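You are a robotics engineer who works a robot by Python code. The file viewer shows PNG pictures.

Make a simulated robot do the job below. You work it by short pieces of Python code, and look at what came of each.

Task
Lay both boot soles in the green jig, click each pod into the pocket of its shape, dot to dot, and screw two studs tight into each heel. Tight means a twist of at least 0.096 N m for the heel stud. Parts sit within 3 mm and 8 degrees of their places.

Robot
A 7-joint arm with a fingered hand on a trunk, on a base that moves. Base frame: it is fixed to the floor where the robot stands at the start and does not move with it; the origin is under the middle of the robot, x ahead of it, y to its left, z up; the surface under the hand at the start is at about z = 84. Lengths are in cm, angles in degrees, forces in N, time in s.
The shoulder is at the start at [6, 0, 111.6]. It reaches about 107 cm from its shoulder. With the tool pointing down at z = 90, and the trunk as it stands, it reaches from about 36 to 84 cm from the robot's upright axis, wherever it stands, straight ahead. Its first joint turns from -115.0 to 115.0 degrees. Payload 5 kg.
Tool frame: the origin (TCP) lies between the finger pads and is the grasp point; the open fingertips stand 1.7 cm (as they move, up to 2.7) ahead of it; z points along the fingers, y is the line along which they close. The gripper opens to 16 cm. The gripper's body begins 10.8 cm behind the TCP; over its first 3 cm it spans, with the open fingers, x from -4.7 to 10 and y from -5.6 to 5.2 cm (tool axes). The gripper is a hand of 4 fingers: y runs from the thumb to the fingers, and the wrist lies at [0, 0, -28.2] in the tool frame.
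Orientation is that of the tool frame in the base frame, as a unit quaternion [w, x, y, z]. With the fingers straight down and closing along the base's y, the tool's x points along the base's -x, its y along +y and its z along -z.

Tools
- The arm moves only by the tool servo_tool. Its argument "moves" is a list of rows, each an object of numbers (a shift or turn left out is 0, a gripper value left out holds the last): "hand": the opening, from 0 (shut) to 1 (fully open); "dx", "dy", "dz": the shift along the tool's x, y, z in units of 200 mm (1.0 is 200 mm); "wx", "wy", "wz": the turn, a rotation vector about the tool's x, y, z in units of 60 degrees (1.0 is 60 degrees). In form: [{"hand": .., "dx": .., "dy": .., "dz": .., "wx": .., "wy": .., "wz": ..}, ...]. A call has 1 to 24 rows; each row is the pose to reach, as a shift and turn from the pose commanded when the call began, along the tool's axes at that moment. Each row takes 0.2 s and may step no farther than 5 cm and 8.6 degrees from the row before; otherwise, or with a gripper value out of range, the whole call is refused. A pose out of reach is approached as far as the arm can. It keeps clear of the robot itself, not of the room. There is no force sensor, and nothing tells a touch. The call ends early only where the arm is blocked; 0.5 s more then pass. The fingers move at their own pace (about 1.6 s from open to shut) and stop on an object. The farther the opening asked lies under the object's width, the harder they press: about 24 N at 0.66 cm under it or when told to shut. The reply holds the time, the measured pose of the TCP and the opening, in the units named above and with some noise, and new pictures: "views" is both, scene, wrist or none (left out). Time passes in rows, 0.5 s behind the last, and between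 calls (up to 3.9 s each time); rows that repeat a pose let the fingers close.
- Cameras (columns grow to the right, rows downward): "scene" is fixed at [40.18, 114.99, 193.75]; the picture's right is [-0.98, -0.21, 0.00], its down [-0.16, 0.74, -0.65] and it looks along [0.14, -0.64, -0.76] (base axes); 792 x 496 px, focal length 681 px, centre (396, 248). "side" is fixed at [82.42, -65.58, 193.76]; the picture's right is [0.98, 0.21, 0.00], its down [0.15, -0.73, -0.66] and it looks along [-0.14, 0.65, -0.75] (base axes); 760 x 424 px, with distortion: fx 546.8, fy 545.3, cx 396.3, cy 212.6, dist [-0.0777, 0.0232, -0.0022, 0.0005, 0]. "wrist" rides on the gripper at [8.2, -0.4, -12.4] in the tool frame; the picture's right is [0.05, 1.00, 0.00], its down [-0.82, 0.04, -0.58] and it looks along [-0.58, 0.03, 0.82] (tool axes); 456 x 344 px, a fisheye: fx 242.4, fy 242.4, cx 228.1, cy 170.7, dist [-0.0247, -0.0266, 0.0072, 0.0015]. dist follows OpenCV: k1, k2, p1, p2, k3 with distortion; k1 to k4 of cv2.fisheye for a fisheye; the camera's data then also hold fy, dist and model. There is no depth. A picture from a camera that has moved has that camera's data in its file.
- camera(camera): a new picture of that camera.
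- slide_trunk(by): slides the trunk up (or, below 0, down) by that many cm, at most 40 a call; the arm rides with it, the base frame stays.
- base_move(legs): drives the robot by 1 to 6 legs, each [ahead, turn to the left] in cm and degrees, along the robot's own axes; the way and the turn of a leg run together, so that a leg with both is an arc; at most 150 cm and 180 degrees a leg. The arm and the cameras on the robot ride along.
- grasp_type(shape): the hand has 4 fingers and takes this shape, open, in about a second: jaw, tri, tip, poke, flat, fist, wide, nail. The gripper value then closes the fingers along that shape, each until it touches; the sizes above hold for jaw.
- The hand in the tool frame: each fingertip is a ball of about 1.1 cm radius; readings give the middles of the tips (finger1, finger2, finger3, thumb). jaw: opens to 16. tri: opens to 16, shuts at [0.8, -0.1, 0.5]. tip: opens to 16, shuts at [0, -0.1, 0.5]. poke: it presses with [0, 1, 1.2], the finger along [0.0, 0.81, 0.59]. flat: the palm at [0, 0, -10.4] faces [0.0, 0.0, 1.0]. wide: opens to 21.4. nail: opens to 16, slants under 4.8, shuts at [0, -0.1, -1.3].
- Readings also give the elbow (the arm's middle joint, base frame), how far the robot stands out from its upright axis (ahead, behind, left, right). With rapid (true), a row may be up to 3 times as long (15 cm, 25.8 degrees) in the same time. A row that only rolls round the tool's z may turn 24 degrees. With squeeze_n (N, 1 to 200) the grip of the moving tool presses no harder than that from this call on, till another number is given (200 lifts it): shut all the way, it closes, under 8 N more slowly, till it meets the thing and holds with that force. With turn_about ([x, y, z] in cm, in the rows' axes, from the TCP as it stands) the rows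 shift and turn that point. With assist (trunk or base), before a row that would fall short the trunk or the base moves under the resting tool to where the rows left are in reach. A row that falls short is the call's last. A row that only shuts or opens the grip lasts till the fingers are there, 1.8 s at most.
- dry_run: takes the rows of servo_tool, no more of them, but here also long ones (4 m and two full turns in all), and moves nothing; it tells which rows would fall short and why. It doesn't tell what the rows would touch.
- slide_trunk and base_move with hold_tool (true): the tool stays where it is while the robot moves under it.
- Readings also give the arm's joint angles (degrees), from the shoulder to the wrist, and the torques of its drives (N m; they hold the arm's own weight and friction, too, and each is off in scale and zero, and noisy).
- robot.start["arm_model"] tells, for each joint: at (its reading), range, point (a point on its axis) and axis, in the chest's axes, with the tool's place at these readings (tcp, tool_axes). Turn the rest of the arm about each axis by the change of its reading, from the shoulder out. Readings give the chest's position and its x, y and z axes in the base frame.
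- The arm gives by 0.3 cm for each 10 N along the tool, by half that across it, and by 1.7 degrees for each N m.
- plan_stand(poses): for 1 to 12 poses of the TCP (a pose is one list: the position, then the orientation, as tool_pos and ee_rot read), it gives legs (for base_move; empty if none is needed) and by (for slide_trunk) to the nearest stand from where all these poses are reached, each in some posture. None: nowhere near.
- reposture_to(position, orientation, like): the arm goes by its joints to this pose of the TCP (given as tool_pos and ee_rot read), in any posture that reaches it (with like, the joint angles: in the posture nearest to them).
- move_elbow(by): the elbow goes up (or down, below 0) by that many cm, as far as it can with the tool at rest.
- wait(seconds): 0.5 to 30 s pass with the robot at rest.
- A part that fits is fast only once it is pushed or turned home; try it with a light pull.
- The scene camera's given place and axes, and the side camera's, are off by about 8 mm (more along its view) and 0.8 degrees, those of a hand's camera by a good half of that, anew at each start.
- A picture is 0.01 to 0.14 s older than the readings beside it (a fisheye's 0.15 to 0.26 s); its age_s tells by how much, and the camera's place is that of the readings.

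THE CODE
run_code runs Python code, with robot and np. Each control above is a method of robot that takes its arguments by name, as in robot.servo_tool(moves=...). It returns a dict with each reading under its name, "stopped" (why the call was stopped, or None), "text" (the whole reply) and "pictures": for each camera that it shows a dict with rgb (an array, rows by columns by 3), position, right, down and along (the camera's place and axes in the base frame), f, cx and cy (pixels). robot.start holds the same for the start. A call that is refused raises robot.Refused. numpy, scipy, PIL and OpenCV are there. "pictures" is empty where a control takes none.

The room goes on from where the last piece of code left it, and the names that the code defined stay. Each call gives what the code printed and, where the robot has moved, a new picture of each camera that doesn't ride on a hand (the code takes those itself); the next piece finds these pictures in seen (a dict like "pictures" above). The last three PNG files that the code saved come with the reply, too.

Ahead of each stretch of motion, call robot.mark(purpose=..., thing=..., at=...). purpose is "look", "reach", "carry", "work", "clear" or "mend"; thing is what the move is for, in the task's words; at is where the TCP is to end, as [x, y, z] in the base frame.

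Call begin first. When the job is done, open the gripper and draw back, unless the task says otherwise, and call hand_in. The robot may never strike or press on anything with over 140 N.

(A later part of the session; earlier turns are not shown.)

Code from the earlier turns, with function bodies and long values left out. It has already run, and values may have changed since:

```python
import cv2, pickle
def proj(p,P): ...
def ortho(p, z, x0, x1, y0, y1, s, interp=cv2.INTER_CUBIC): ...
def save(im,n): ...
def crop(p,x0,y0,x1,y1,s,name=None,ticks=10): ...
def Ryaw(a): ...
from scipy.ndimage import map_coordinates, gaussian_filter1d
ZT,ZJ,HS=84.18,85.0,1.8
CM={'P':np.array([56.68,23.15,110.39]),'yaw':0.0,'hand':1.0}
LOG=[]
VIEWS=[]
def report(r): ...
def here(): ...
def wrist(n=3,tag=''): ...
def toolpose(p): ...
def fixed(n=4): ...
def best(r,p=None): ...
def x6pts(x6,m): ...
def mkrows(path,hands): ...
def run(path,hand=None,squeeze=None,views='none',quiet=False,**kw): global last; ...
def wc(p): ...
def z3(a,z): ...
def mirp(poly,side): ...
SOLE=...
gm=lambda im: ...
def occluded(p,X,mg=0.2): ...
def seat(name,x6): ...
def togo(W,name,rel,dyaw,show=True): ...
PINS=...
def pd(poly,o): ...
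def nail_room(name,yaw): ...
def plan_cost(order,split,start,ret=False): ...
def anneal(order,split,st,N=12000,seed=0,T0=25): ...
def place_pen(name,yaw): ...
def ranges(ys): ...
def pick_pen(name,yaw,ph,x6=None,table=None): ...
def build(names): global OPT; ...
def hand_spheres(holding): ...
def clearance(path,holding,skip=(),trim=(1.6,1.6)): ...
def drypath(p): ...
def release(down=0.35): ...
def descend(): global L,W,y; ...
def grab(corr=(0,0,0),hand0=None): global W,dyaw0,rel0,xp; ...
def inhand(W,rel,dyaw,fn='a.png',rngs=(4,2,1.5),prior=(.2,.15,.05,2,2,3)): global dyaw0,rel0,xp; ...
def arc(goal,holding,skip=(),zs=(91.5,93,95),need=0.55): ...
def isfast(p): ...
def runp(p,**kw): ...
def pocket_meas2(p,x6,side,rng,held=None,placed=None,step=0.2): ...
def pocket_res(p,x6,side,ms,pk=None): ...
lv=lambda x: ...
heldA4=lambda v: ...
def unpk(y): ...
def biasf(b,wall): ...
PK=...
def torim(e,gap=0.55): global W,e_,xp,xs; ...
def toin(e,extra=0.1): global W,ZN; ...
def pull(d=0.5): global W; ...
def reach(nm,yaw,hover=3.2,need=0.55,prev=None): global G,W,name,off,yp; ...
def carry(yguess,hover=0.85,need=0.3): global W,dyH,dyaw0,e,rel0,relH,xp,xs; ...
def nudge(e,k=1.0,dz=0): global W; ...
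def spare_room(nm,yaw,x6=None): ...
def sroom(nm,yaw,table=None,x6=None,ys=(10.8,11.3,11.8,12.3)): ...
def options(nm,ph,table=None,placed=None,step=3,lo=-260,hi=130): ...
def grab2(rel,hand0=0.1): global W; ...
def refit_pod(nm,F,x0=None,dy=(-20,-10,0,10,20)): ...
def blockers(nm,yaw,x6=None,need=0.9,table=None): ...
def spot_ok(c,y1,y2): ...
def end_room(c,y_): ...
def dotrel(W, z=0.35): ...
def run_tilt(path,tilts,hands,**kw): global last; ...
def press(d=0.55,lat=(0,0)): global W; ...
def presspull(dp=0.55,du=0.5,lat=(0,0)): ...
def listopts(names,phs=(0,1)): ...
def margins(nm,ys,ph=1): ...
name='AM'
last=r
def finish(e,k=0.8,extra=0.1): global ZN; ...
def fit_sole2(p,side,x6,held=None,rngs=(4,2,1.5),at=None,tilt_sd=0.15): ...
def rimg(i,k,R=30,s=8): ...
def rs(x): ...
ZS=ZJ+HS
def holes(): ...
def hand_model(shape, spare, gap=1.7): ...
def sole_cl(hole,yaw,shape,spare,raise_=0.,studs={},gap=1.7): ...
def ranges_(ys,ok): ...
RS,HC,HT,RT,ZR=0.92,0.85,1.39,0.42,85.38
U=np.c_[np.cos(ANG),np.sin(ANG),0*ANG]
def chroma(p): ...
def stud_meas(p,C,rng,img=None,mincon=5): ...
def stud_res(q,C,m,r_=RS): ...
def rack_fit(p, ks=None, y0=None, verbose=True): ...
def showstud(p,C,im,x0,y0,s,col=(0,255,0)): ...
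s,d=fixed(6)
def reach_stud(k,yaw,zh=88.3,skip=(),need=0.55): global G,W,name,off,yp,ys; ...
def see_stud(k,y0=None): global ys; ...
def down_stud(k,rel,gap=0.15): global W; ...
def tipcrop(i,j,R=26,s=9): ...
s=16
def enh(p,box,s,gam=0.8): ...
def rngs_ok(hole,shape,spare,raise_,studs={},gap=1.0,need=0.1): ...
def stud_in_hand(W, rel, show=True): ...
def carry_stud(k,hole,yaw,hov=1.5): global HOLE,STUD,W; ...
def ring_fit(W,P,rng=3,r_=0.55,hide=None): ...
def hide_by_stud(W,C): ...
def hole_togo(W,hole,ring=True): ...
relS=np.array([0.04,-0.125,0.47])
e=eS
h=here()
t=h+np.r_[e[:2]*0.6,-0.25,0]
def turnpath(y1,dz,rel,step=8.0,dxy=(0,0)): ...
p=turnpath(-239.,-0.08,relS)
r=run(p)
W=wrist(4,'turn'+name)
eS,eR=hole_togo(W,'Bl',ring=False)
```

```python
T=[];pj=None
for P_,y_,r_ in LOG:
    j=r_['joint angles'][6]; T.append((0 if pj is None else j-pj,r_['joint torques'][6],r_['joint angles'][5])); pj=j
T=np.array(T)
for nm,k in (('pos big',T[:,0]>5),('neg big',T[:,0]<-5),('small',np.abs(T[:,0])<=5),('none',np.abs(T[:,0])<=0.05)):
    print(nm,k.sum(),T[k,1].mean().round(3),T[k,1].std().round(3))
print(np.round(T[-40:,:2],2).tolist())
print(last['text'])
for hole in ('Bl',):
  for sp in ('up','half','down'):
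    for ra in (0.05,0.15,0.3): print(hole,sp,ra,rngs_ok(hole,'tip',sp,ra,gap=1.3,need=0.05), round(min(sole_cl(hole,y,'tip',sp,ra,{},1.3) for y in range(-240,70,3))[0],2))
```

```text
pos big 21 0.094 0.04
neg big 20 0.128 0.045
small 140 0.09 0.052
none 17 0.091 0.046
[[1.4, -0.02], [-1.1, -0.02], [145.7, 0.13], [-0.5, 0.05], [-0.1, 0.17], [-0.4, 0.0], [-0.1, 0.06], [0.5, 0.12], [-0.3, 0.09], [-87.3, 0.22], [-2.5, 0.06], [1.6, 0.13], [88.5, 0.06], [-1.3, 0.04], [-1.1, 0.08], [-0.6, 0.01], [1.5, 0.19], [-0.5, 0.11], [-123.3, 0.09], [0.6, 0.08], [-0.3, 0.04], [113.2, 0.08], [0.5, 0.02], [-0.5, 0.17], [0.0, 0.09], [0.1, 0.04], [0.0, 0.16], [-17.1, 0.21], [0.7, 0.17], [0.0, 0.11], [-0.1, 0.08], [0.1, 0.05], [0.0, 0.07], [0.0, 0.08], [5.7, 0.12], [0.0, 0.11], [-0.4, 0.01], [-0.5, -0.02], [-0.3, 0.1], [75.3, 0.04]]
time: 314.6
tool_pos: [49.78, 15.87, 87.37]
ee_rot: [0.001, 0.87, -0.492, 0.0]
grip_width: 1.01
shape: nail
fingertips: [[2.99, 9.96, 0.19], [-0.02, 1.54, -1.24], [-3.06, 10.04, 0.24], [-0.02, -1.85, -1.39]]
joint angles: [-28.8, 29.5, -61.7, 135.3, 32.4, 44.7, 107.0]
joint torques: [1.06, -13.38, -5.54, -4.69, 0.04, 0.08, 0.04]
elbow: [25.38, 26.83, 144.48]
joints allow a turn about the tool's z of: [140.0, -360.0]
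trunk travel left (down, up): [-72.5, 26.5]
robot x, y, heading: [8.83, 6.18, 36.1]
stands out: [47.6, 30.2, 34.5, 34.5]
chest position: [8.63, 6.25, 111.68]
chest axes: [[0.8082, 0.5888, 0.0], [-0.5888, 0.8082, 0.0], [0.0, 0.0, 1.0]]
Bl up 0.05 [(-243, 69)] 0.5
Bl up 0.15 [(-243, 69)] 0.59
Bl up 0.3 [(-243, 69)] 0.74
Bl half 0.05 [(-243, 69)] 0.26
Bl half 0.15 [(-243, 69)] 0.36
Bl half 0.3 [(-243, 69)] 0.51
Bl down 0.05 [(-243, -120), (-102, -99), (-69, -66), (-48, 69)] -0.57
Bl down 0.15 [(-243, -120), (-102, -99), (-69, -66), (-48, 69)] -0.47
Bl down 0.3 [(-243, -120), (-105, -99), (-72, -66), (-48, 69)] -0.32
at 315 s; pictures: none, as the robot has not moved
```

```python
for i,(P_,y_,r_) in enumerate(LOG):
    if r_['shape']=='tip' or (r_['shape']=='nail' and (i<48 or i>len(LOG)-14)):
        f=r_['fingertips']; print(i,r_['time'],r_['shape'],round(P_[2],2),r_['tool_pos'][2],r_['grip_width'],f[0][1:],f[2][1:],f[1][1:],f[3][1:])
m=np.array([[r_['fingertips'][0][1],r_['fingertips'][2][1]] for P_,y_,r_ in LOG if r_['shape']=='nail']); print(np.sort(m.min(1))[:20])
import linecache
src=[''.join(v[2]) for k,v in linecache.cache.items() if len(v)>2 and not k.startswith('/')]
print(len(src))
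for s_ in src:
    if 'squeeze' in s_ and ('A3' in s_ or 'grip' in s_) and 'def ' not in s_: print('-----'); print('\n'.join(l for l in s_.split('\n') if 'squeeze' in l or 'hand=' in l or 'wrist(' in l)[:700])
```

```text
16 41.1 tip 89.02 88.93 3.0 [12.41, -1.42] [12.04, -1.11] [2.28, 0.62] [-2.9, 0.43]
17 42.5 tip 86.11 86.18 2.63 [12.54, -1.46] [12.55, -1.47] [2.28, 0.62] [-2.66, 0.35]
18 43.5 tip 85.98 86.22 1.09 [12.54, -1.46] [12.55, -1.47] [1.74, 0.69] [-2.03, 0.49]
19 44.5 tip 86.42 86.47 1.14 [10.36, 0.04] [10.48, -0.02] [1.74, 0.69] [-1.78, 0.41]
20 45.6 tip 86.2 86.17 2.36 [12.48, -1.47] [12.4, -1.44] [2.2, 0.51] [-2.41, 0.42]
21 47.8 tip 86.38 86.59 0.77 [11.44, -0.61] [11.61, -0.68] [1.23, 0.43] [-1.58, 0.42]
22 49.1 tip 87.88 87.91 0.65 [12.43, -1.4] [12.37, -1.46] [1.43, 0.63] [-1.54, 0.39]
23 50.5 tip 86.28 86.15 2.07 [12.46, -1.47] [12.56, -1.53] [2.08, 0.6] [-2.32, 0.44]
24 52.0 tip 86.34 86.31 0.89 [11.05, -0.36] [11.2, -0.42] [1.32, 0.6] [-1.72, 0.41]
25 55.6 tip 89.47 89.54 0.0 [9.43, 0.42] [9.37, 0.48] [0.7, 0.55] [-1.06, 0.38]
26 57.1 tip 94.47 94.6 7.96 [12.41, -1.41] [12.43, -1.45] [5.03, 0.63] [-5.2, 0.35]
27 61.1 nail 88.37 88.25 2.33 [12.22, -1.16] [12.24, -1.17] [1.89, -1.31] [-2.66, -1.5]
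28 62.5 nail 84.14 84.34 2.33 [12.22, -1.16] [12.51, -1.49] [2.17, -1.19] [-2.45, -1.38]
29 63.4 nail 84.14 84.46 1.05 [12.49, -1.5] [12.51, -1.49] [1.52, -1.19] [-1.77, -1.45]
30 64.5 nail 84.94 84.9 0.79 [10.53, -0.11] [10.57, -0.12] [1.33, -1.24] [-1.77, -1.45]
31 65.5 nail 86.44 86.47 0.74 [10.09, 0.25] [10.02, 0.22] [1.33, -1.24] [-1.77, -1.45]
32 68.8 nail 87.39 87.32 0.74 [10.09, 0.25] [10.02, 0.22] [1.33, -1.24] [-1.77, -1.45]
33 69.3 nail 86.97 87.13 0.74 [10.09, 0.25] [10.02, 0.22] [1.33, -1.24] [-1.77, -1.45]
34 70.2 nail 86.34 86.68 0.74 [10.09, 0.25] [10.02, 0.22] [1.33, -1.24] [-1.77, -1.45]
35 70.7 nail 85.79 86.55 0.97 [10.09, 0.25] [10.02, 0.22] [1.27, -1.29] [-1.87, -1.51]
36 71.5 nail 86.85 86.92 0.73 [10.09, 0.25] [10.02, 0.22] [1.25, -1.16] [-1.79, -1.32]
37 73.2 nail 86.5 86.42 2.03 [12.45, -1.33] [12.31, -1.34] [1.94, -1.16] [-2.35, -1.4]
38 76.9 nail 87.4 87.4 2.04 [12.45, -1.33] [12.39, -1.53] [1.94, -1.16] [-2.35, -1.4]
39 78.1 nail 84.32 84.63 2.04 [12.45, -1.33] [12.39, -1.53] [1.94, -1.16] [-2.35, -1.4]
40 79.3 nail 84.0 84.25 1.33 [11.2, -0.41] [11.12, -0.4] [1.4, -1.47] [-1.91, -1.54]
41 80.6 nail 86.79 86.69 0.89 [11.13, -0.38] [11.02, -0.19] [1.31, -1.29] [-1.72, -1.51]
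42 85.2 nail 87.37 87.44 0.89 [11.13, -0.38] [11.02, -0.19] [1.31, -1.29] [-1.72, -1.51]
43 86.0 nail 86.92 87.0 0.88 [11.13, -0.38] [11.02, -0.19] [1.31, -1.29] [-1.7, -1.47]
44 86.8 nail 86.29 86.6 0.94 [11.13, -0.38] [11.02, -0.19] [1.25, -1.45] [-1.7, -1.47]
45 87.4 nail 85.84 86.44 1.06 [11.13, -0.38] [11.02, -0.19] [1.42, -1.32] [-1.7, -1.55]
46 88.4 nail 86.89 87.06 0.69 [11.13, -0.38] [11.02, -0.19] [1.27, -1.27] [-1.71, -1.32]
47 90.1 nail 86.59 86.6 1.91 [12.22, -1.25] [12.42, -1.4] [1.99, -1.28] [-2.39, -1.44]
168 295.7 nail 88.3 88.37 2.6 [12.2, -1.17] [12.17, -1.25] [2.47, -1.15] [-2.57, -1.45]
169 296.9 nail 85.31 85.29 2.6 [12.2, -1.17] [12.17, -1.25] [2.47, -1.15] [-2.57, -1.45]
170 298.0 nail 85.0 85.27 1.57 [12.08, -1.16] [12.11, -1.2] [1.76, -1.25] [-2.03, -1.43]
171 299.1 nail 85.9 85.9 1.38 [10.69, -0.04] [10.67, -0.2] [1.67, -1.24] [-2.03, -1.43]
172 302.1 nail 85.68 85.73 1.68 [12.31, -1.26] [12.39, -1.43] [1.91, -1.13] [-2.09, -1.37]
173 303.8 nail 85.64 85.75 0.97 [10.13, 0.19] [10.69, -0.18] [1.38, -1.21] [-1.9, -1.38]
174 304.5 nail 86.24 86.16 0.96 [9.96, 0.19] [10.16, 0.22] [1.38, -1.21] [-1.9, -1.38]
175 309.3 nail 88.46 88.48 0.93 [9.96, 0.19] [10.04, 0.24] [1.47, -1.12] [-1.85, -1.39]
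176 310.0 nail 87.97 87.96 0.93 [9.96, 0.19] [10.04, 0.24] [1.47, -1.12] [-1.85, -1.39]
177 310.7 nail 87.72 87.71 0.93 [9.96, 0.19] [10.04, 0.24] [1.47, -1.12] [-1.85, -1.39]
178 311.3 nail 87.47 87.5 0.95 [9.96, 0.19] [10.04, 0.24] [1.47, -1.12] [-1.85, -1.39]
179 311.6 nail 87.22 87.42 0.94 [9.96, 0.19] [10.04, 0.24] [1.54, -1.24] [-1.85, -1.39]
180 314.6 nail 87.14 87.37 1.01 [9.96, 0.19] [10.04, 0.24] [1.54, -1.24] [-1.85, -1.39]
[9.84 9.84 9.84 9.84 9.84 9.84 9.84 9.89 9.89 9.89 9.89 9.89 9.89 9.9  9.9  9.9  9.9  9.9  9.9  9.9 ]
228
-----
W2=wrist(tag='atA'); print(toolpose(W2)[0]); W2['tips']=r['fingertips']; W1['tips']=LOG[0][2]['fingertips']; W0['tips']=robot.start['fingertips']
r=run([here()],hand=0.38,squeeze=18); print(r['fingertips'])
W3=wrist(tag='gripA'); print(toolpose(W3)[0])
-----
r=run([h,h,h,h],hand=[0.14,0.14,0.04,0.04],squeeze=12); print(r['fingertips'],r['joint torques'])
W=wrist(2,'grip5'+name); L,y=locate(W,skip=[name]); print(L.round(2),best(r,W).round(2))
-----
r=run([h,h,h],hand=[0.13,0.0,0.0],squeeze=10); print(r['fingertips'],r['joint torques'])
W=wrist(2,'grip6'+name); print(best(r,W).round(2))
-----
r=run([h,h],hand=0.0,squeeze=5); print(r['fingertips'],r['joint torques'])
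Wa=wrist(2,'gripnail'); print(best(r,Wa).round(2))
Wb=wrist(2,'liftnail'); print(best(r,Wb).round(2))
-----
r=run([t,t,t],hand=[OS,0,0],squeeze=5); print(r['fingertips'],r['joint torques'])
W=wrist(3,'grip'+name); rel=see_stud(0,ys)
-----
h=here()-[0,0,0.04,0]; r=run([h]*5,hand=0,squeeze=5); print(r['fingertips'],r['joint torques'])
Wg=W=wrist(6,'grip'+name); ys,ms=rack_fit(W,ks=[1,2,3],y0=ys); print(in_tool(tp(W),ST[0]+ys))
at 315 s; pictures: none, as the robot has not moved
```

```python
s2,d2=fixed(6)
for p in (s,s2,d,d2):
    for side in 'AB':
        xs,inf=fit_sole2(p,side,SOLE[side],at='M'); print(side,xs.round(2),inf)
save(np.vstack([crop(p,335,190,505,310,6) for p in (s,s2)]),'a.png')
```

```text
Traceback (most recent call last):
  File "code228", line 4, in <module>
    xs,inf=fit_sole2(p,side,SOLE[side],at='M'); print(side,xs.round(2),inf)
           ~~~~~~~~~^^^^^^^^^^^^^^^^^^^^^^^^^^
  File "code176", line 4, in fit_sole2
    o=[_fs2(p,side,x6,held,r_,at,tilt_sd) for r_ in ((4,2,1.5),(7,4,2,1.5))]
       ~~~~^^^^^^^^^^^^^^^^^^^^^^^^^^^^^^
  File "code82", line 6, in fit_sole2
    q=wc(p); x6=np.array(x6,float); x00=x6.copy(); b=0.
  File "code29", line 10, in wc
    def wc(p): return adj(p,xW) if p.get('model')=='fisheye' else p
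                                   ^^^^^
AttributeError: 'int' object has no attribute 'get'
at 315 s; pictures: none, as the robot has not moved
```

```python
for p in (s2,d2):
    for side in 'AB':
        try:
            xs,inf=fit_sole2(p,side,SOLE[side],at='M'); print(side,xs.round(2),inf)
        except Exception as ex: print(ex)
a=ortho(s2,ZS,38,74,4,40,28); 
for side in 'AB':
    for k in PK:
        X=x6pts(SOLE[side],z3(mirp(PK[k],side),HS)); cv2.polylines(a,[np.round(np.c_[(X[:,0]-38)*28,(40-X[:,1])*28]).astype(np.int32)],True,(0,255,0),1)
for pn in PINS: cv2.circle(a,(int((pn[0]-38)*28),int((40-pn[1])*28)),8,(255,0,255),1)
save(a,'a.png'); save(crop(s2,335,190,505,310,7),'b.png')
```

```text
A [46.58 26.88 84.74 -0.04 -0.   16.74] {'n': 459, 'res': 0.13, 'b': 0.07}
B [50.43 13.95 84.85 -0.07  0.01 17.05] {'n': 425, 'res': 0.22, 'b': 0.1}
A [46.64 26.74 84.69  0.11 -0.03 16.81] {'n': 379, 'res': 0.22, 'b': -0.03}
B [50.51 13.64 84.82  0.09 -0.01 16.95] {'n': 459, 'res': 0.15, 'b': -0.04}
at 315 s; pictures: a.png, b.png
```

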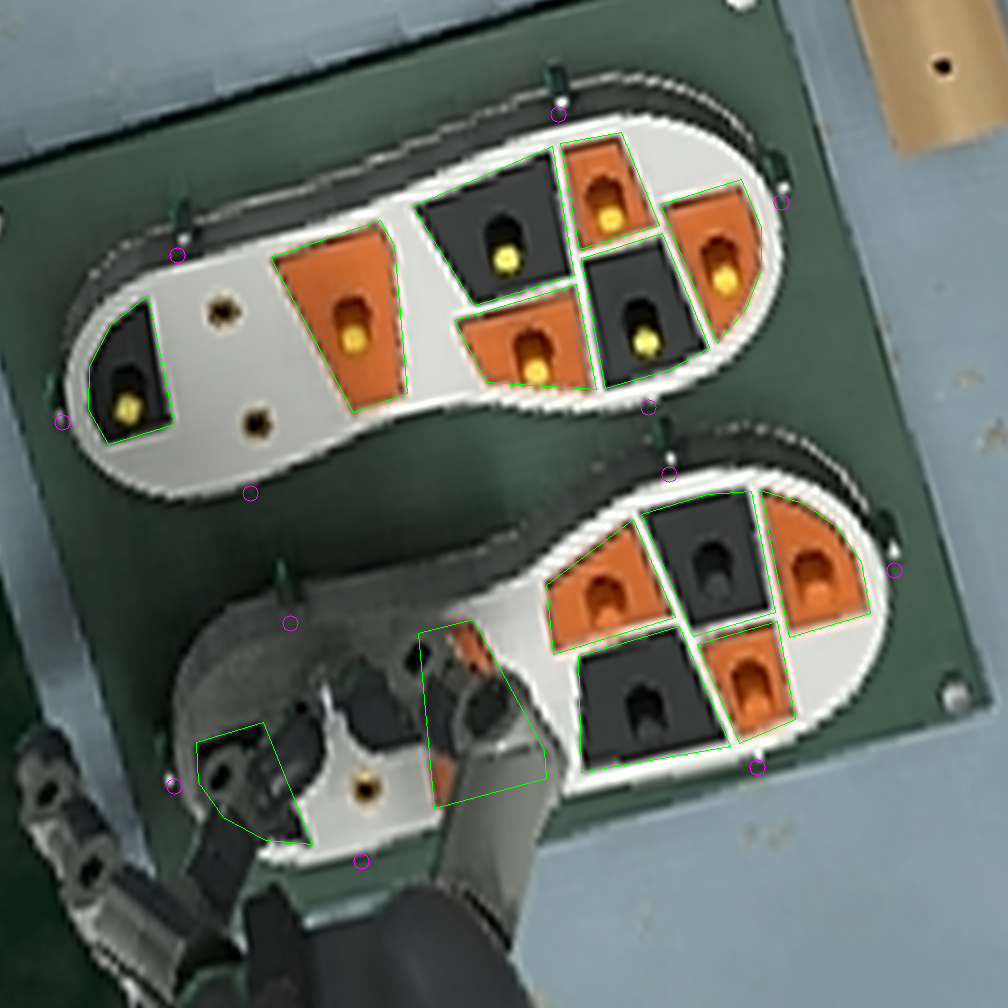

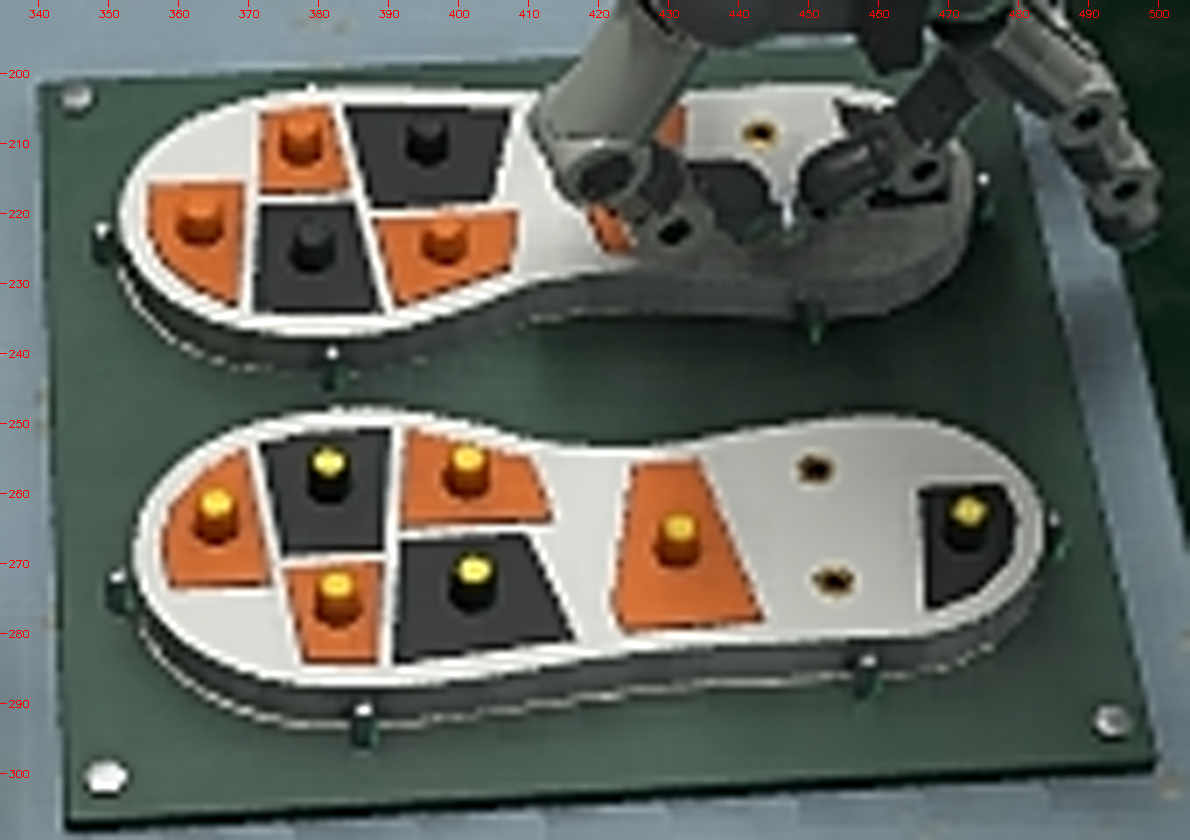

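```python
def setshape(sh):
    global last
    r=robot.grasp_type(shape=sh); CM['hand']=1.0; last=r; LOG.append((CM['P'].copy(),CM['yaw'],{k:v for k,v in r.items() if k!='pictures'})); report(r); return r
relT=np.array([0.02,-0.12,0])
def at_axis(C,z,yaw,rel=None):
    rel=relT if rel is None else rel
    return np.r_[np.r_[C[:2],z]-Ryaw(yaw)@np.r_[rel[:2],0],yaw]
def prof(n,head=(0.5,),tail=(0.65,0.3,0.08)):
    st=np.ones(n); st[:len(head)]=head; st[-len(tail):]=tail; return np.cumsum(st)/st.sum()
def nrows(d,w=24.5,head=(0.5,),tail=(0.65,0.3,0.08)):
    n=len(head)+len(tail)
    while np.max(np.diff(np.r_[0,prof(n,head,tail)]))*abs(d)>w: n+=1
    return n
CAX=np.array([49.85,15.85]); ZTIP=88.55
def to_tip(C,y_mid,y_top,zt=ZTIP,gap=0.175):
    global W
    robot.mark(purpose='reach',thing='heel stud',at=[C[0],C[1],zt])
    h=here(); y0=h[3]
    rows=[h+[0,0,0.1,0],h+[0,0,0.15,0],at_axis(C,h[2]+1.3,y0),at_axis(C,h[2]+2.8,y0+(y_mid-y0)*0.3),at_axis(C,91.2,y0+(y_mid-y0)*0.7),at_axis(C,91.5,y_mid)]
    runp(np.array(rows),hand=[CM['hand']]+[0.12]*5,quiet=True)
    setshape('tip')
    n=max(nrows(y_top-y_mid),12); f=prof(n); zz=np.full(n,91.5); zz[-6:]=zt+(91.5-zt)*np.array([0.9,0.68,0.42,0.18,0.04,0])
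    p=np.array([at_axis(C,z,y_mid+(y_top-y_mid)*a) for z,a in zip(zz,f)])
    half=len(p)
    assert drypath(p[:6])
    r=runlong(p,gap); W=wrist(4,'tip'+name); return r
def runlong(p,hand,**kw):
    # rows whose turn from the start exceeds half a turn are given as a plain roll
    assert len(p)<=24
    return runp(p,hand=hand,**kw)
print(mkrows(np.array([here()+[0,0,0,200.]]),[0.1]),mkrows(np.array([here()+[0,0,0,100.]]),[0.1]))
t=robot.dry_run(moves=mkrows(np.array([at_axis(CAX,91.5,y) for y in range(-220,61,20)]),[0.1]*15)); print(t['text'])
```

```text
[{'dx': 0.0, 'dy': 0.0, 'dz': 0.0, 'wx': 0.0, 'wy': 0.0, 'wz': -3.3333333333333335, 'hand': 0.1}] [{'dx': 0.0, 'dy': 0.0, 'dz': 0.0, 'wx': -0.0, 'wy': -0.0, 'wz': -1.6666666666666667, 'hand': 0.1}]
every row is in reach
fingertips at the last pose, as now bent (base frame): [[39.6, 18.3, 91.3], [48.5, 16.7, 92.7], [42.6, 23.5, 91.3], [51.4, 15.0, 92.9]]
at 315 s; pictures: scene, side
```

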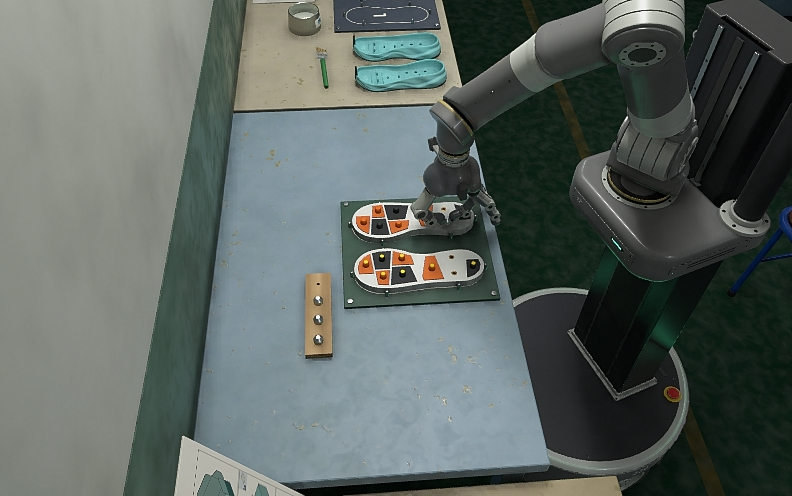

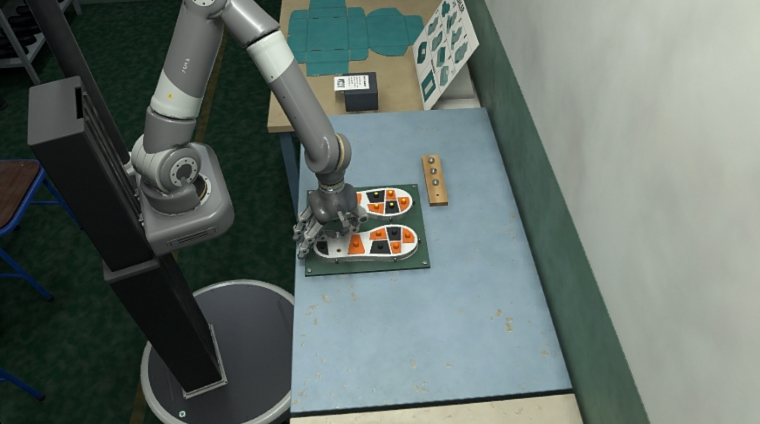

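```python
def see_axis(W,hole,b=0.,show=True,at='M'):
    side=hole[0]; P,R=toolpose(W)
    xs,inf=fit_sole2(W,side,SOLE[side],held=None,at=at); H=x6pts(xs,[-0.02,2.09 if hole[1]=='l' else -2.09,HS])
    rel=(H-P)@R
    print('sole',inf,xs.round(2),'hole in tool',rel.round(2),'track',(best(last,W)-CM['P']).round(2),'torq',last['joint torques'],'tips',last['fingertips'])
    if show:
        box=(190,112,262,180); a=enh(W,box,10); b_=a.copy(); showstud(wc(W),H+[0,0,b],b_,box[0],box[1],10); save(np.hstack([a,b_]),'a.png')
    return rel,H
r=to_tip(CAX,-180.,60.); rel,H=see_axis(W,'Bl',0.33)
save(crop(gm(W['rgb']),60,40,456,260,3,ticks=20),'b.png')
```

```text
t 317.7 cmd [49.83 15.73 91.5 ] -180.0 meas-cmd [-0.05  0.04  0.06] -0.23 tilt [-0.12 -0.23] grip 16.02 J [-24.7, 16.5, -55.5, 133.8, 9.9, 45.3, 67.5] 
t 320.8 cmd [49.76 15.93 88.55] 60.0 meas-cmd [-0.02 -0.09  0.11] 0.26 tilt [-0.26 -0.02] grip 3.0 J [17.3, 14.1, -9.8, 134.7, -5.0, 36.8, -154.1] 
sole {'n': 128, 'res': 0.15, 'b': -0.08} [50.56 13.83 84.78 -0.03 -0.05 17.24] hole in tool [ 0.12 -0.22  2.01] track [ 0.03 -0.01  0.06] torq [0.75, -16.78, 0.66, -6.46, 0.31, 0.01, 0.07] tips [[3.0, 11.89, -0.92], [0.02, 2.24, 0.65], [-2.99, 12.19, -1.2], [-0.01, -2.92, 0.4]]
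at 321 s; pictures: scene, side, a.png, b.png
```

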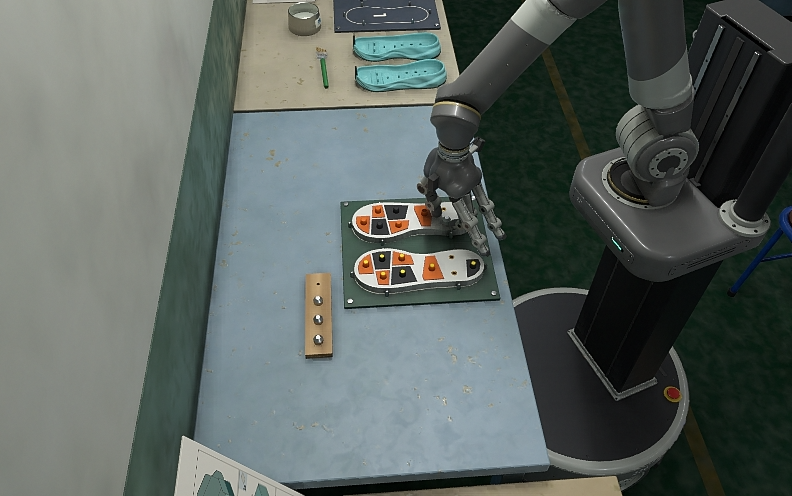

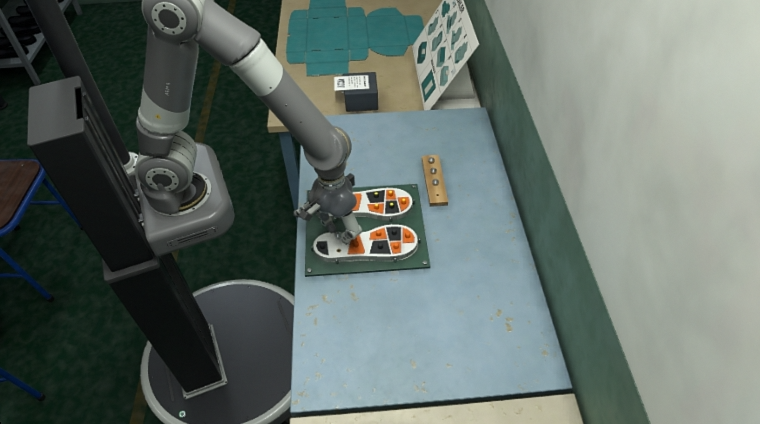

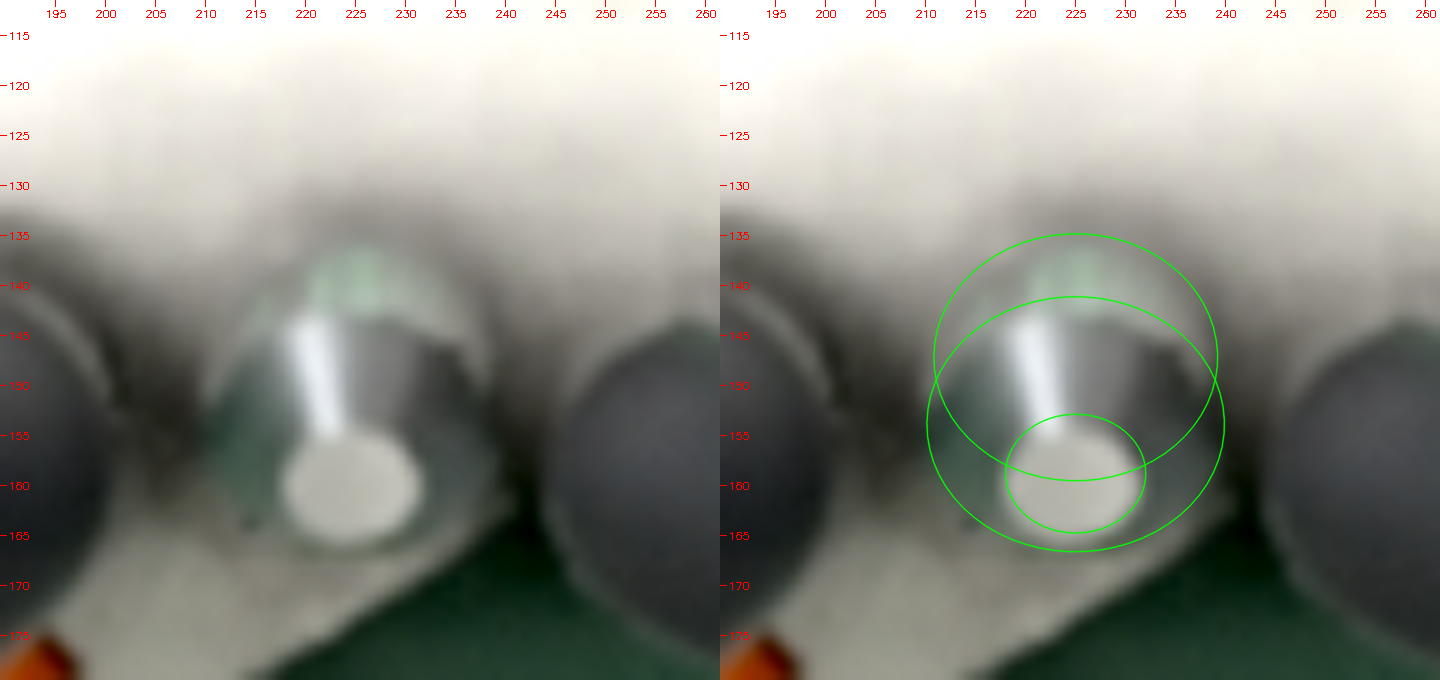

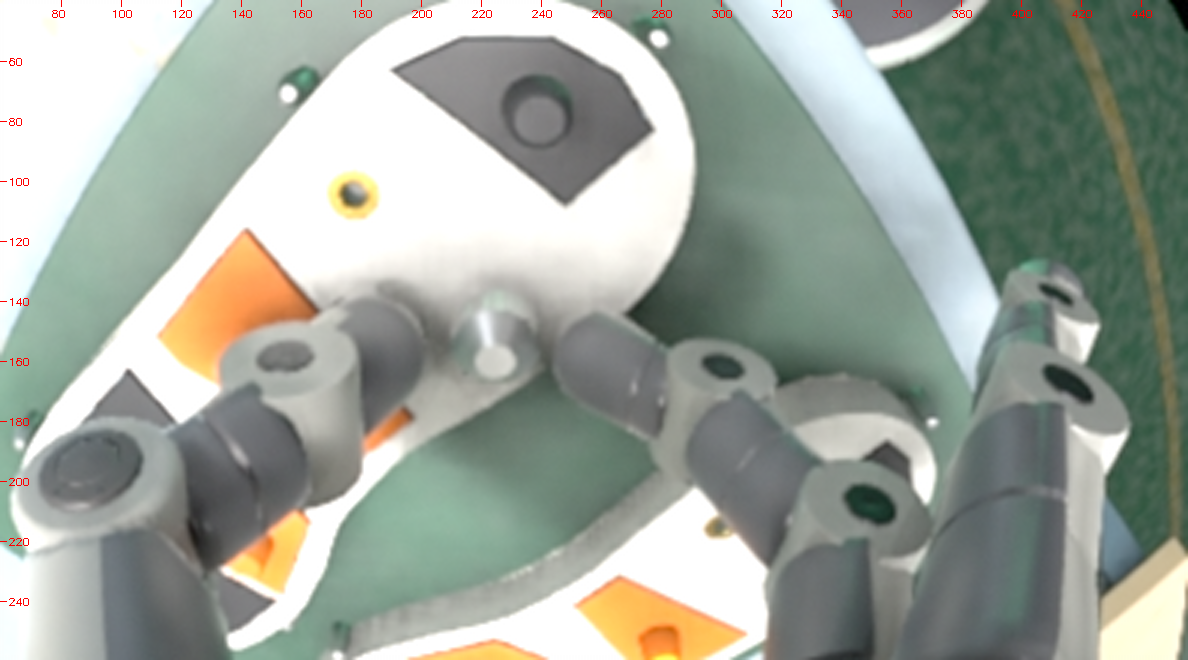

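```python
robot.mark(purpose='work',thing='heel stud',at=list(CM['P']))
h=here(); t=h+np.r_[Ryaw(h[3])@[0.04,-0.07,0],0]; CAX=(t[:3]+Ryaw(h[3])@relT)[:2]; print(CAX)
r=run([t]*4,hand=[0.175,0,0,0],squeeze=3); W=wrist(4,'tipgrip'+name); rel,H=see_axis(W,'Bl',0.4)
```

```text
[49.89 15.78]
t 322.8 cmd [49.8  15.86 88.55] 60.0 meas-cmd [ 0.02 -0.01 -0.02] 0.0 tilt [-0.3  -0.17] grip 1.29 J [17.4, 14.1, -9.8, 134.7, -4.9, 36.8, -154.2] 
sole {'n': 115, 'res': 0.14, 'b': -0.08} [50.46 13.82 84.65 -0.01 -0.03 17.02] hole in tool [ 0.09 -0.09  2.05] track [ 0.02  0.02 -0.01] torq [0.86, -16.75, 1.19, -6.53, 0.35, 0.42, 0.11] tips [[2.99, 11.48, -0.72], [-0.07, 1.7, 0.63], [-3.0, 11.39, -0.65], [0.0, -2.06, 0.46]]
at 323 s; pictures: scene, side, a.png
```

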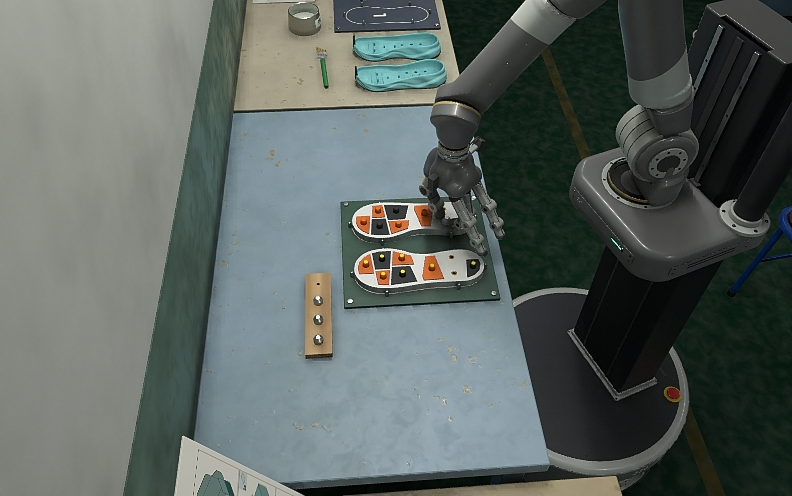

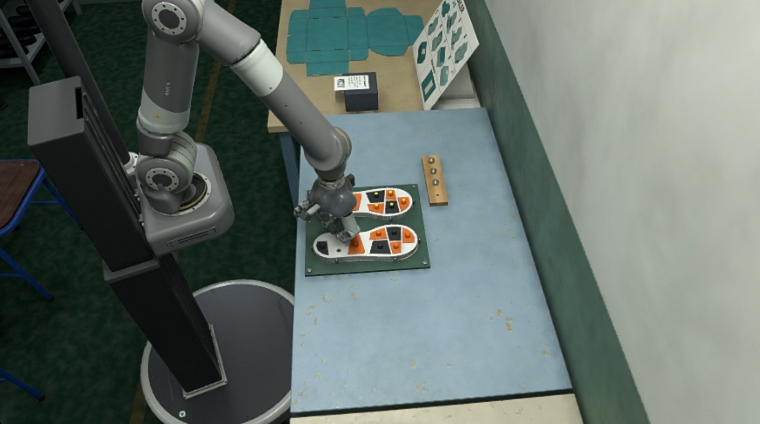

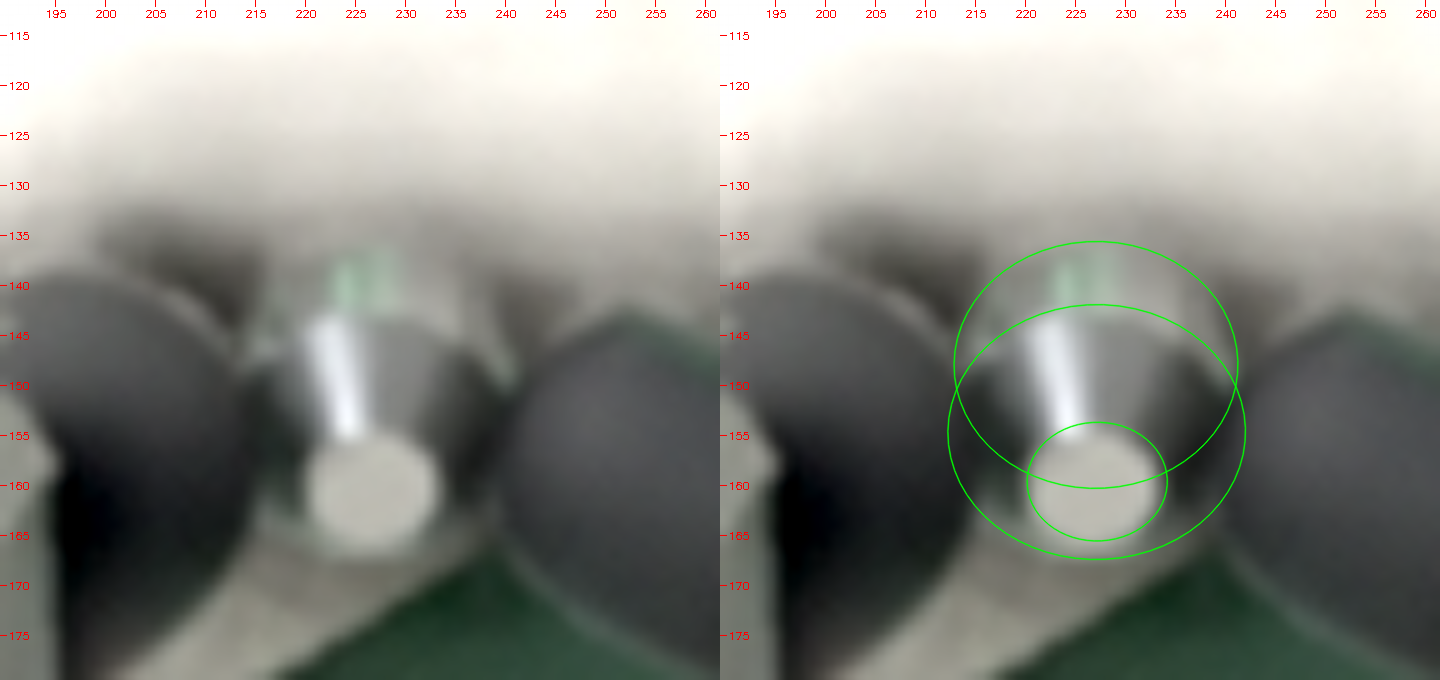

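```python
def stroke(C,y1,z1,w=24.,head=(0.5,),tail=(0.6,0.15),**kw):
    h=here(); n=nrows(y1-h[3],w,head,tail); f=prof(n,head,tail); C0=(h[:3]+Ryaw(h[3])@relT)[:2]
    p=np.array([at_axis(C0+(np.asarray(C)-C0)*a,h[2]+(z1-h[2])*a,h[3]+(y1-h[3])*a) for a in f]); return runp(p,**kw)
r=stroke(CAX,-42.,88.53); print(r['fingertips'],r['joint torques'])
if min(r['fingertips'][0][1],r['fingertips'][2][1])>11.05:
    r=stroke(CAX+[-0.04,0.05],-235.,88.47)
W=wrist(4,'stroke'+name); rel,H=see_axis(W,'Bl',0.2)
```

```text
t 324.5 cmd [49.99 15.86 88.53] -42.0 meas-cmd [-0.03 -0.08  0.14] -0.2 tilt [-0.02  0.26] grip 1.27 J [-2.0, 16.2, -30.8, 134.4, 6.0, 37.8, -62.7] 
[[3.05, 11.09, -0.51], [-0.07, 1.7, 0.63], [-3.0, 11.39, -0.65], [0.0, -2.06, 0.46]] [0.67, -16.49, -0.65, -6.83, 0.35, -0.11, 0.08]
t 326.9 cmd [49.74 15.78 88.47] -235.0 meas-cmd [ 0.23 -0.04  0.12] -0.28 tilt [-0.15 -0.05] grip 1.34 J [-38.7, 40.5, -75.9, 134.7, 40.1, 58.1, 89.5] 
sole {'n': 424, 'res': 0.15, 'b': 0.04} [50.47 13.82 84.61 -0.03  0.59 16.51] hole in tool [ 0.14 -0.07  2.  ] track [ 0.13 -0.01  0.05] torq [1.24, -14.74, -8.07, -4.52, -0.06, 0.41, 0.15] tips [[2.98, 11.14, -0.42], [-0.07, 1.7, 0.63], [-3.0, 11.39, -0.65], [0.0, -2.06, 0.46]]
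at 327 s; pictures: scene, side, a.png
```

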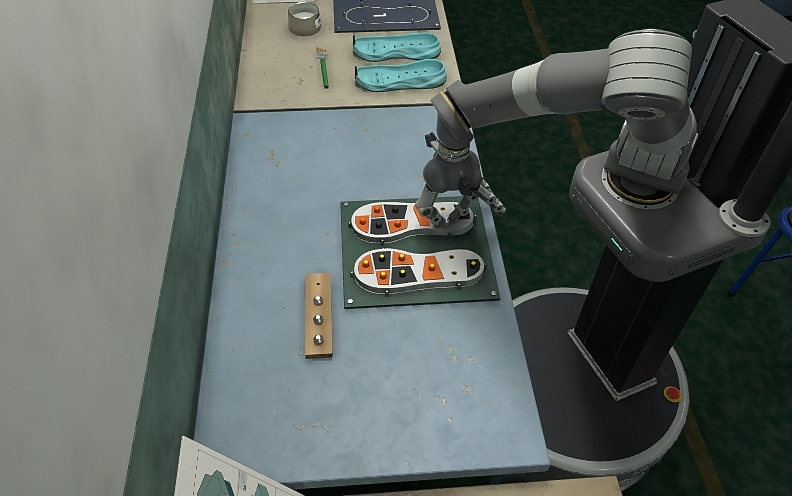

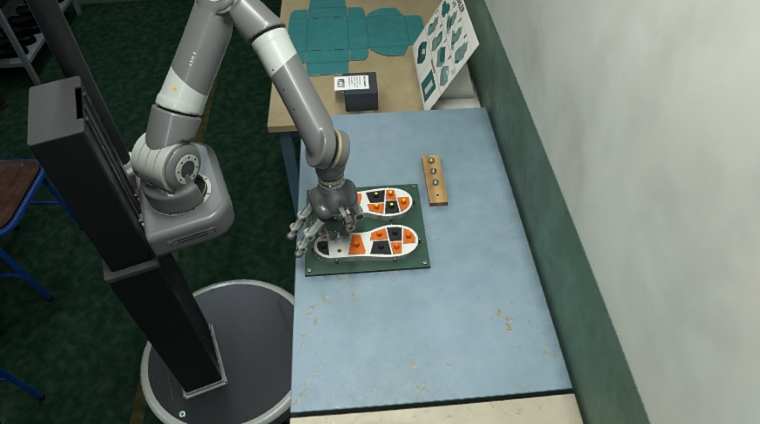

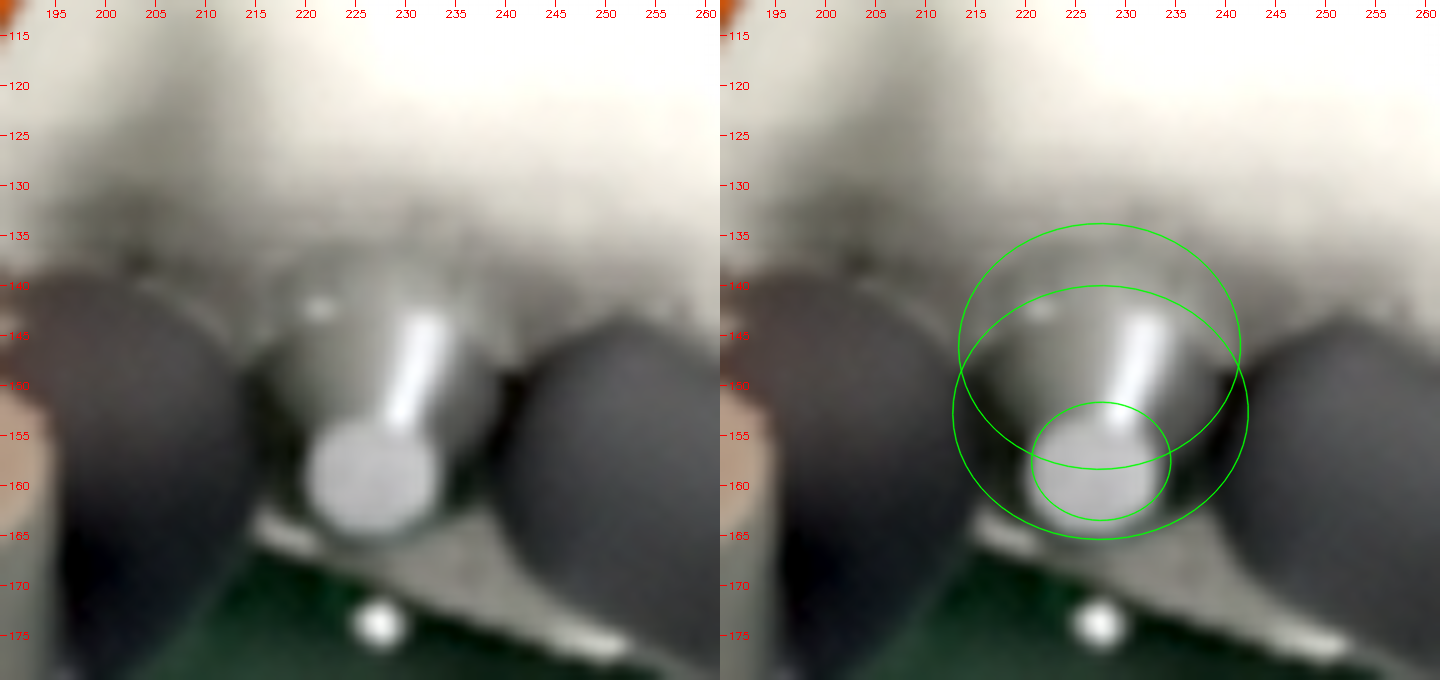

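```python
def stud_top(W,H,b0=0.3):
    # height of the collar over the sole, from the stud's flat top
    q=wc(W); g=W['rgb'].astype(np.float32).mean(2); best_=None
    for b in np.arange(-0.2,0.85,0.04):
        for dy in np.arange(-0.16,0.17,0.04):
            C=H+[0,0,b+HT]+toolpose(W)[1]@[0,dy,0]; a=proj(q,C+0.33*U); c=proj(q,C+0.5*U)
            d=map_coordinates(g,[a[:,1],a[:,0]],order=1)-map_coordinates(g,[c[:,1],c[:,0]],order=1); sc=np.mean(np.sqrt(np.abs(d)))
            if best_ is None or sc>best_[0]: best_=(sc,b,dy)
    return round(best_[1],2),round(best_[2],2),round(best_[0],1)
for i in (-3,-2,-1):
    p_=VIEWS[i]; xs,inf=fit_sole2(p_,'B',SOLE['B'],at='M'); print(p_['tag'],stud_top(p_,x6pts(xs,[-0.02,2.09,HS])))
print(min(sole_cl('Bl',y,'tip','up',0.25,{},2.6) for y in range(-240,70,3)))
def swingback(C,y1,z,lift=0.25,gap=0.16,sq=3,shut=True):
    h=here(); n=nrows(y1-h[3],24.,(0.2,0.6),(0.6,0.15)); f=prof(n,(0.2,0.6),(0.6,0.15)); C0=(h[:3]+Ryaw(h[3])@relT)[:2]
    up=np.ones(n); up[0]=0.6; up[-3:]=[0.7,0.2,0]
    p=[h]+[at_axis(C0+(np.asarray(C)-C0)*a,h[2]+(z-h[2])*a+lift*u,h[3]+(y1-h[3])*a) for a,u in zip(f,up)]; hs=[gap]*(len(p)-1)+[0.125]
    if shut: p+=[p[-1]]*3; hs+=[0,0,0]
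    return runp(np.array(p),hand=hs,squeeze=sq)
r=swingback(CAX,60.,88.5); W=wrist(4,'tipgrip'+name); rel,H=see_axis(W,'Bl',0.35); print(stud_top(W,H))
```

```text
tipS0 (np.float64(0.44), np.float64(0.0), np.float32(6.0))
tipgripS0 (np.float64(0.44), np.float64(0.0), np.float32(6.1))
strokeS0 (np.float64(0.32), np.float64(0.0), np.float32(6.3))
(np.float64(0.5342048028491104), 'BH')
t 332.6 cmd [49.8  15.86 88.5 ] 60.0 meas-cmd [ 0.16 -0.11  0.12] 0.1 tilt [0.04 0.16] grip 1.42 J [18.8, 14.0, -8.4, 134.8, -5.3, 36.4, -153.8] 
sole {'n': 123, 'res': 0.15, 'b': -0.08} [50.68 13.89 84.63 -0.02 -0.06 16.5 ] hole in tool [ 0.03 -0.09  2.03] track [ 0.14 -0.05  0.06] torq [0.72, -17.6, 0.49, -6.57, 0.29, 0.26, 0.14] tips [[2.99, 11.27, -0.55], [-0.07, 1.7, 0.63], [-3.0, 11.39, -0.65], [0.0, -2.06, 0.46]]
(np.float64(0.32), np.float64(0.0), np.float32(6.3))
at 333 s; pictures: scene, side, a.png
```

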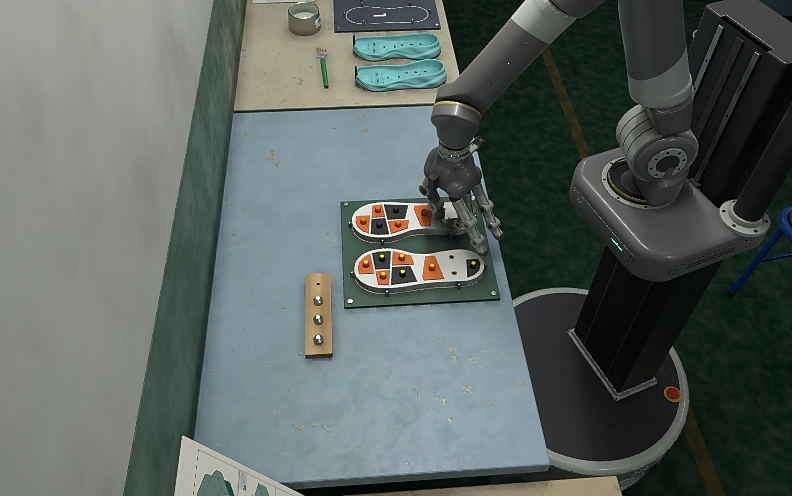

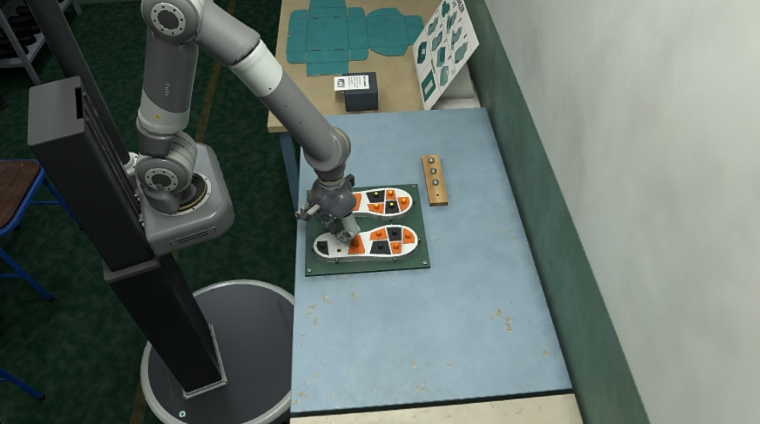

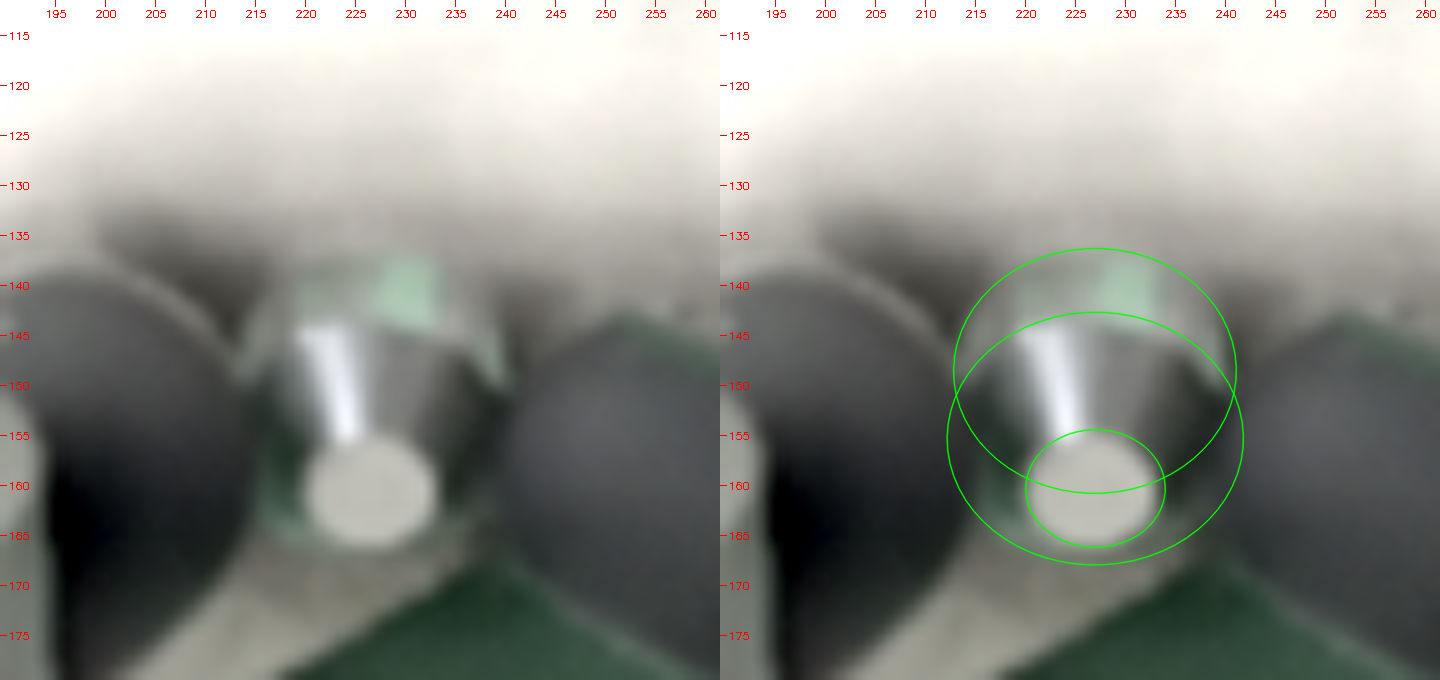

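```python
r=stroke(CAX+[-0.04,0.05],-235.,88.45)
W=wrist(4,'stroke'+name); rel,H=see_axis(W,'Bl',0.2); print(stud_top(W,H))
```

```text
t 336.0 cmd [49.74 15.78 88.45] -235.0 meas-cmd [0.21 0.15 0.29] -0.18 tilt [0.21 0.15] grip 1.42 J [-39.2, 41.0, -76.8, 134.9, 40.7, 58.8, 88.3] 
sole {'n': 425, 'res': 0.15, 'b': 0.04} [50.55 13.85 84.81 -0.    0.44 16.75] hole in tool [ 0.19 -0.13  2.09] track [0.1  0.07 0.24] torq [2.23, -13.73, -9.63, -4.38, -0.2, -0.67, 0.13] tips [[2.99, 11.27, -0.55], [-0.07, 1.54, 0.56], [-3.04, 11.09, -0.41], [0.01, -1.85, 0.41]]
(np.float64(0.24), np.float64(-0.04), np.float32(6.1))
at 336 s; pictures: scene, side, a.png
```

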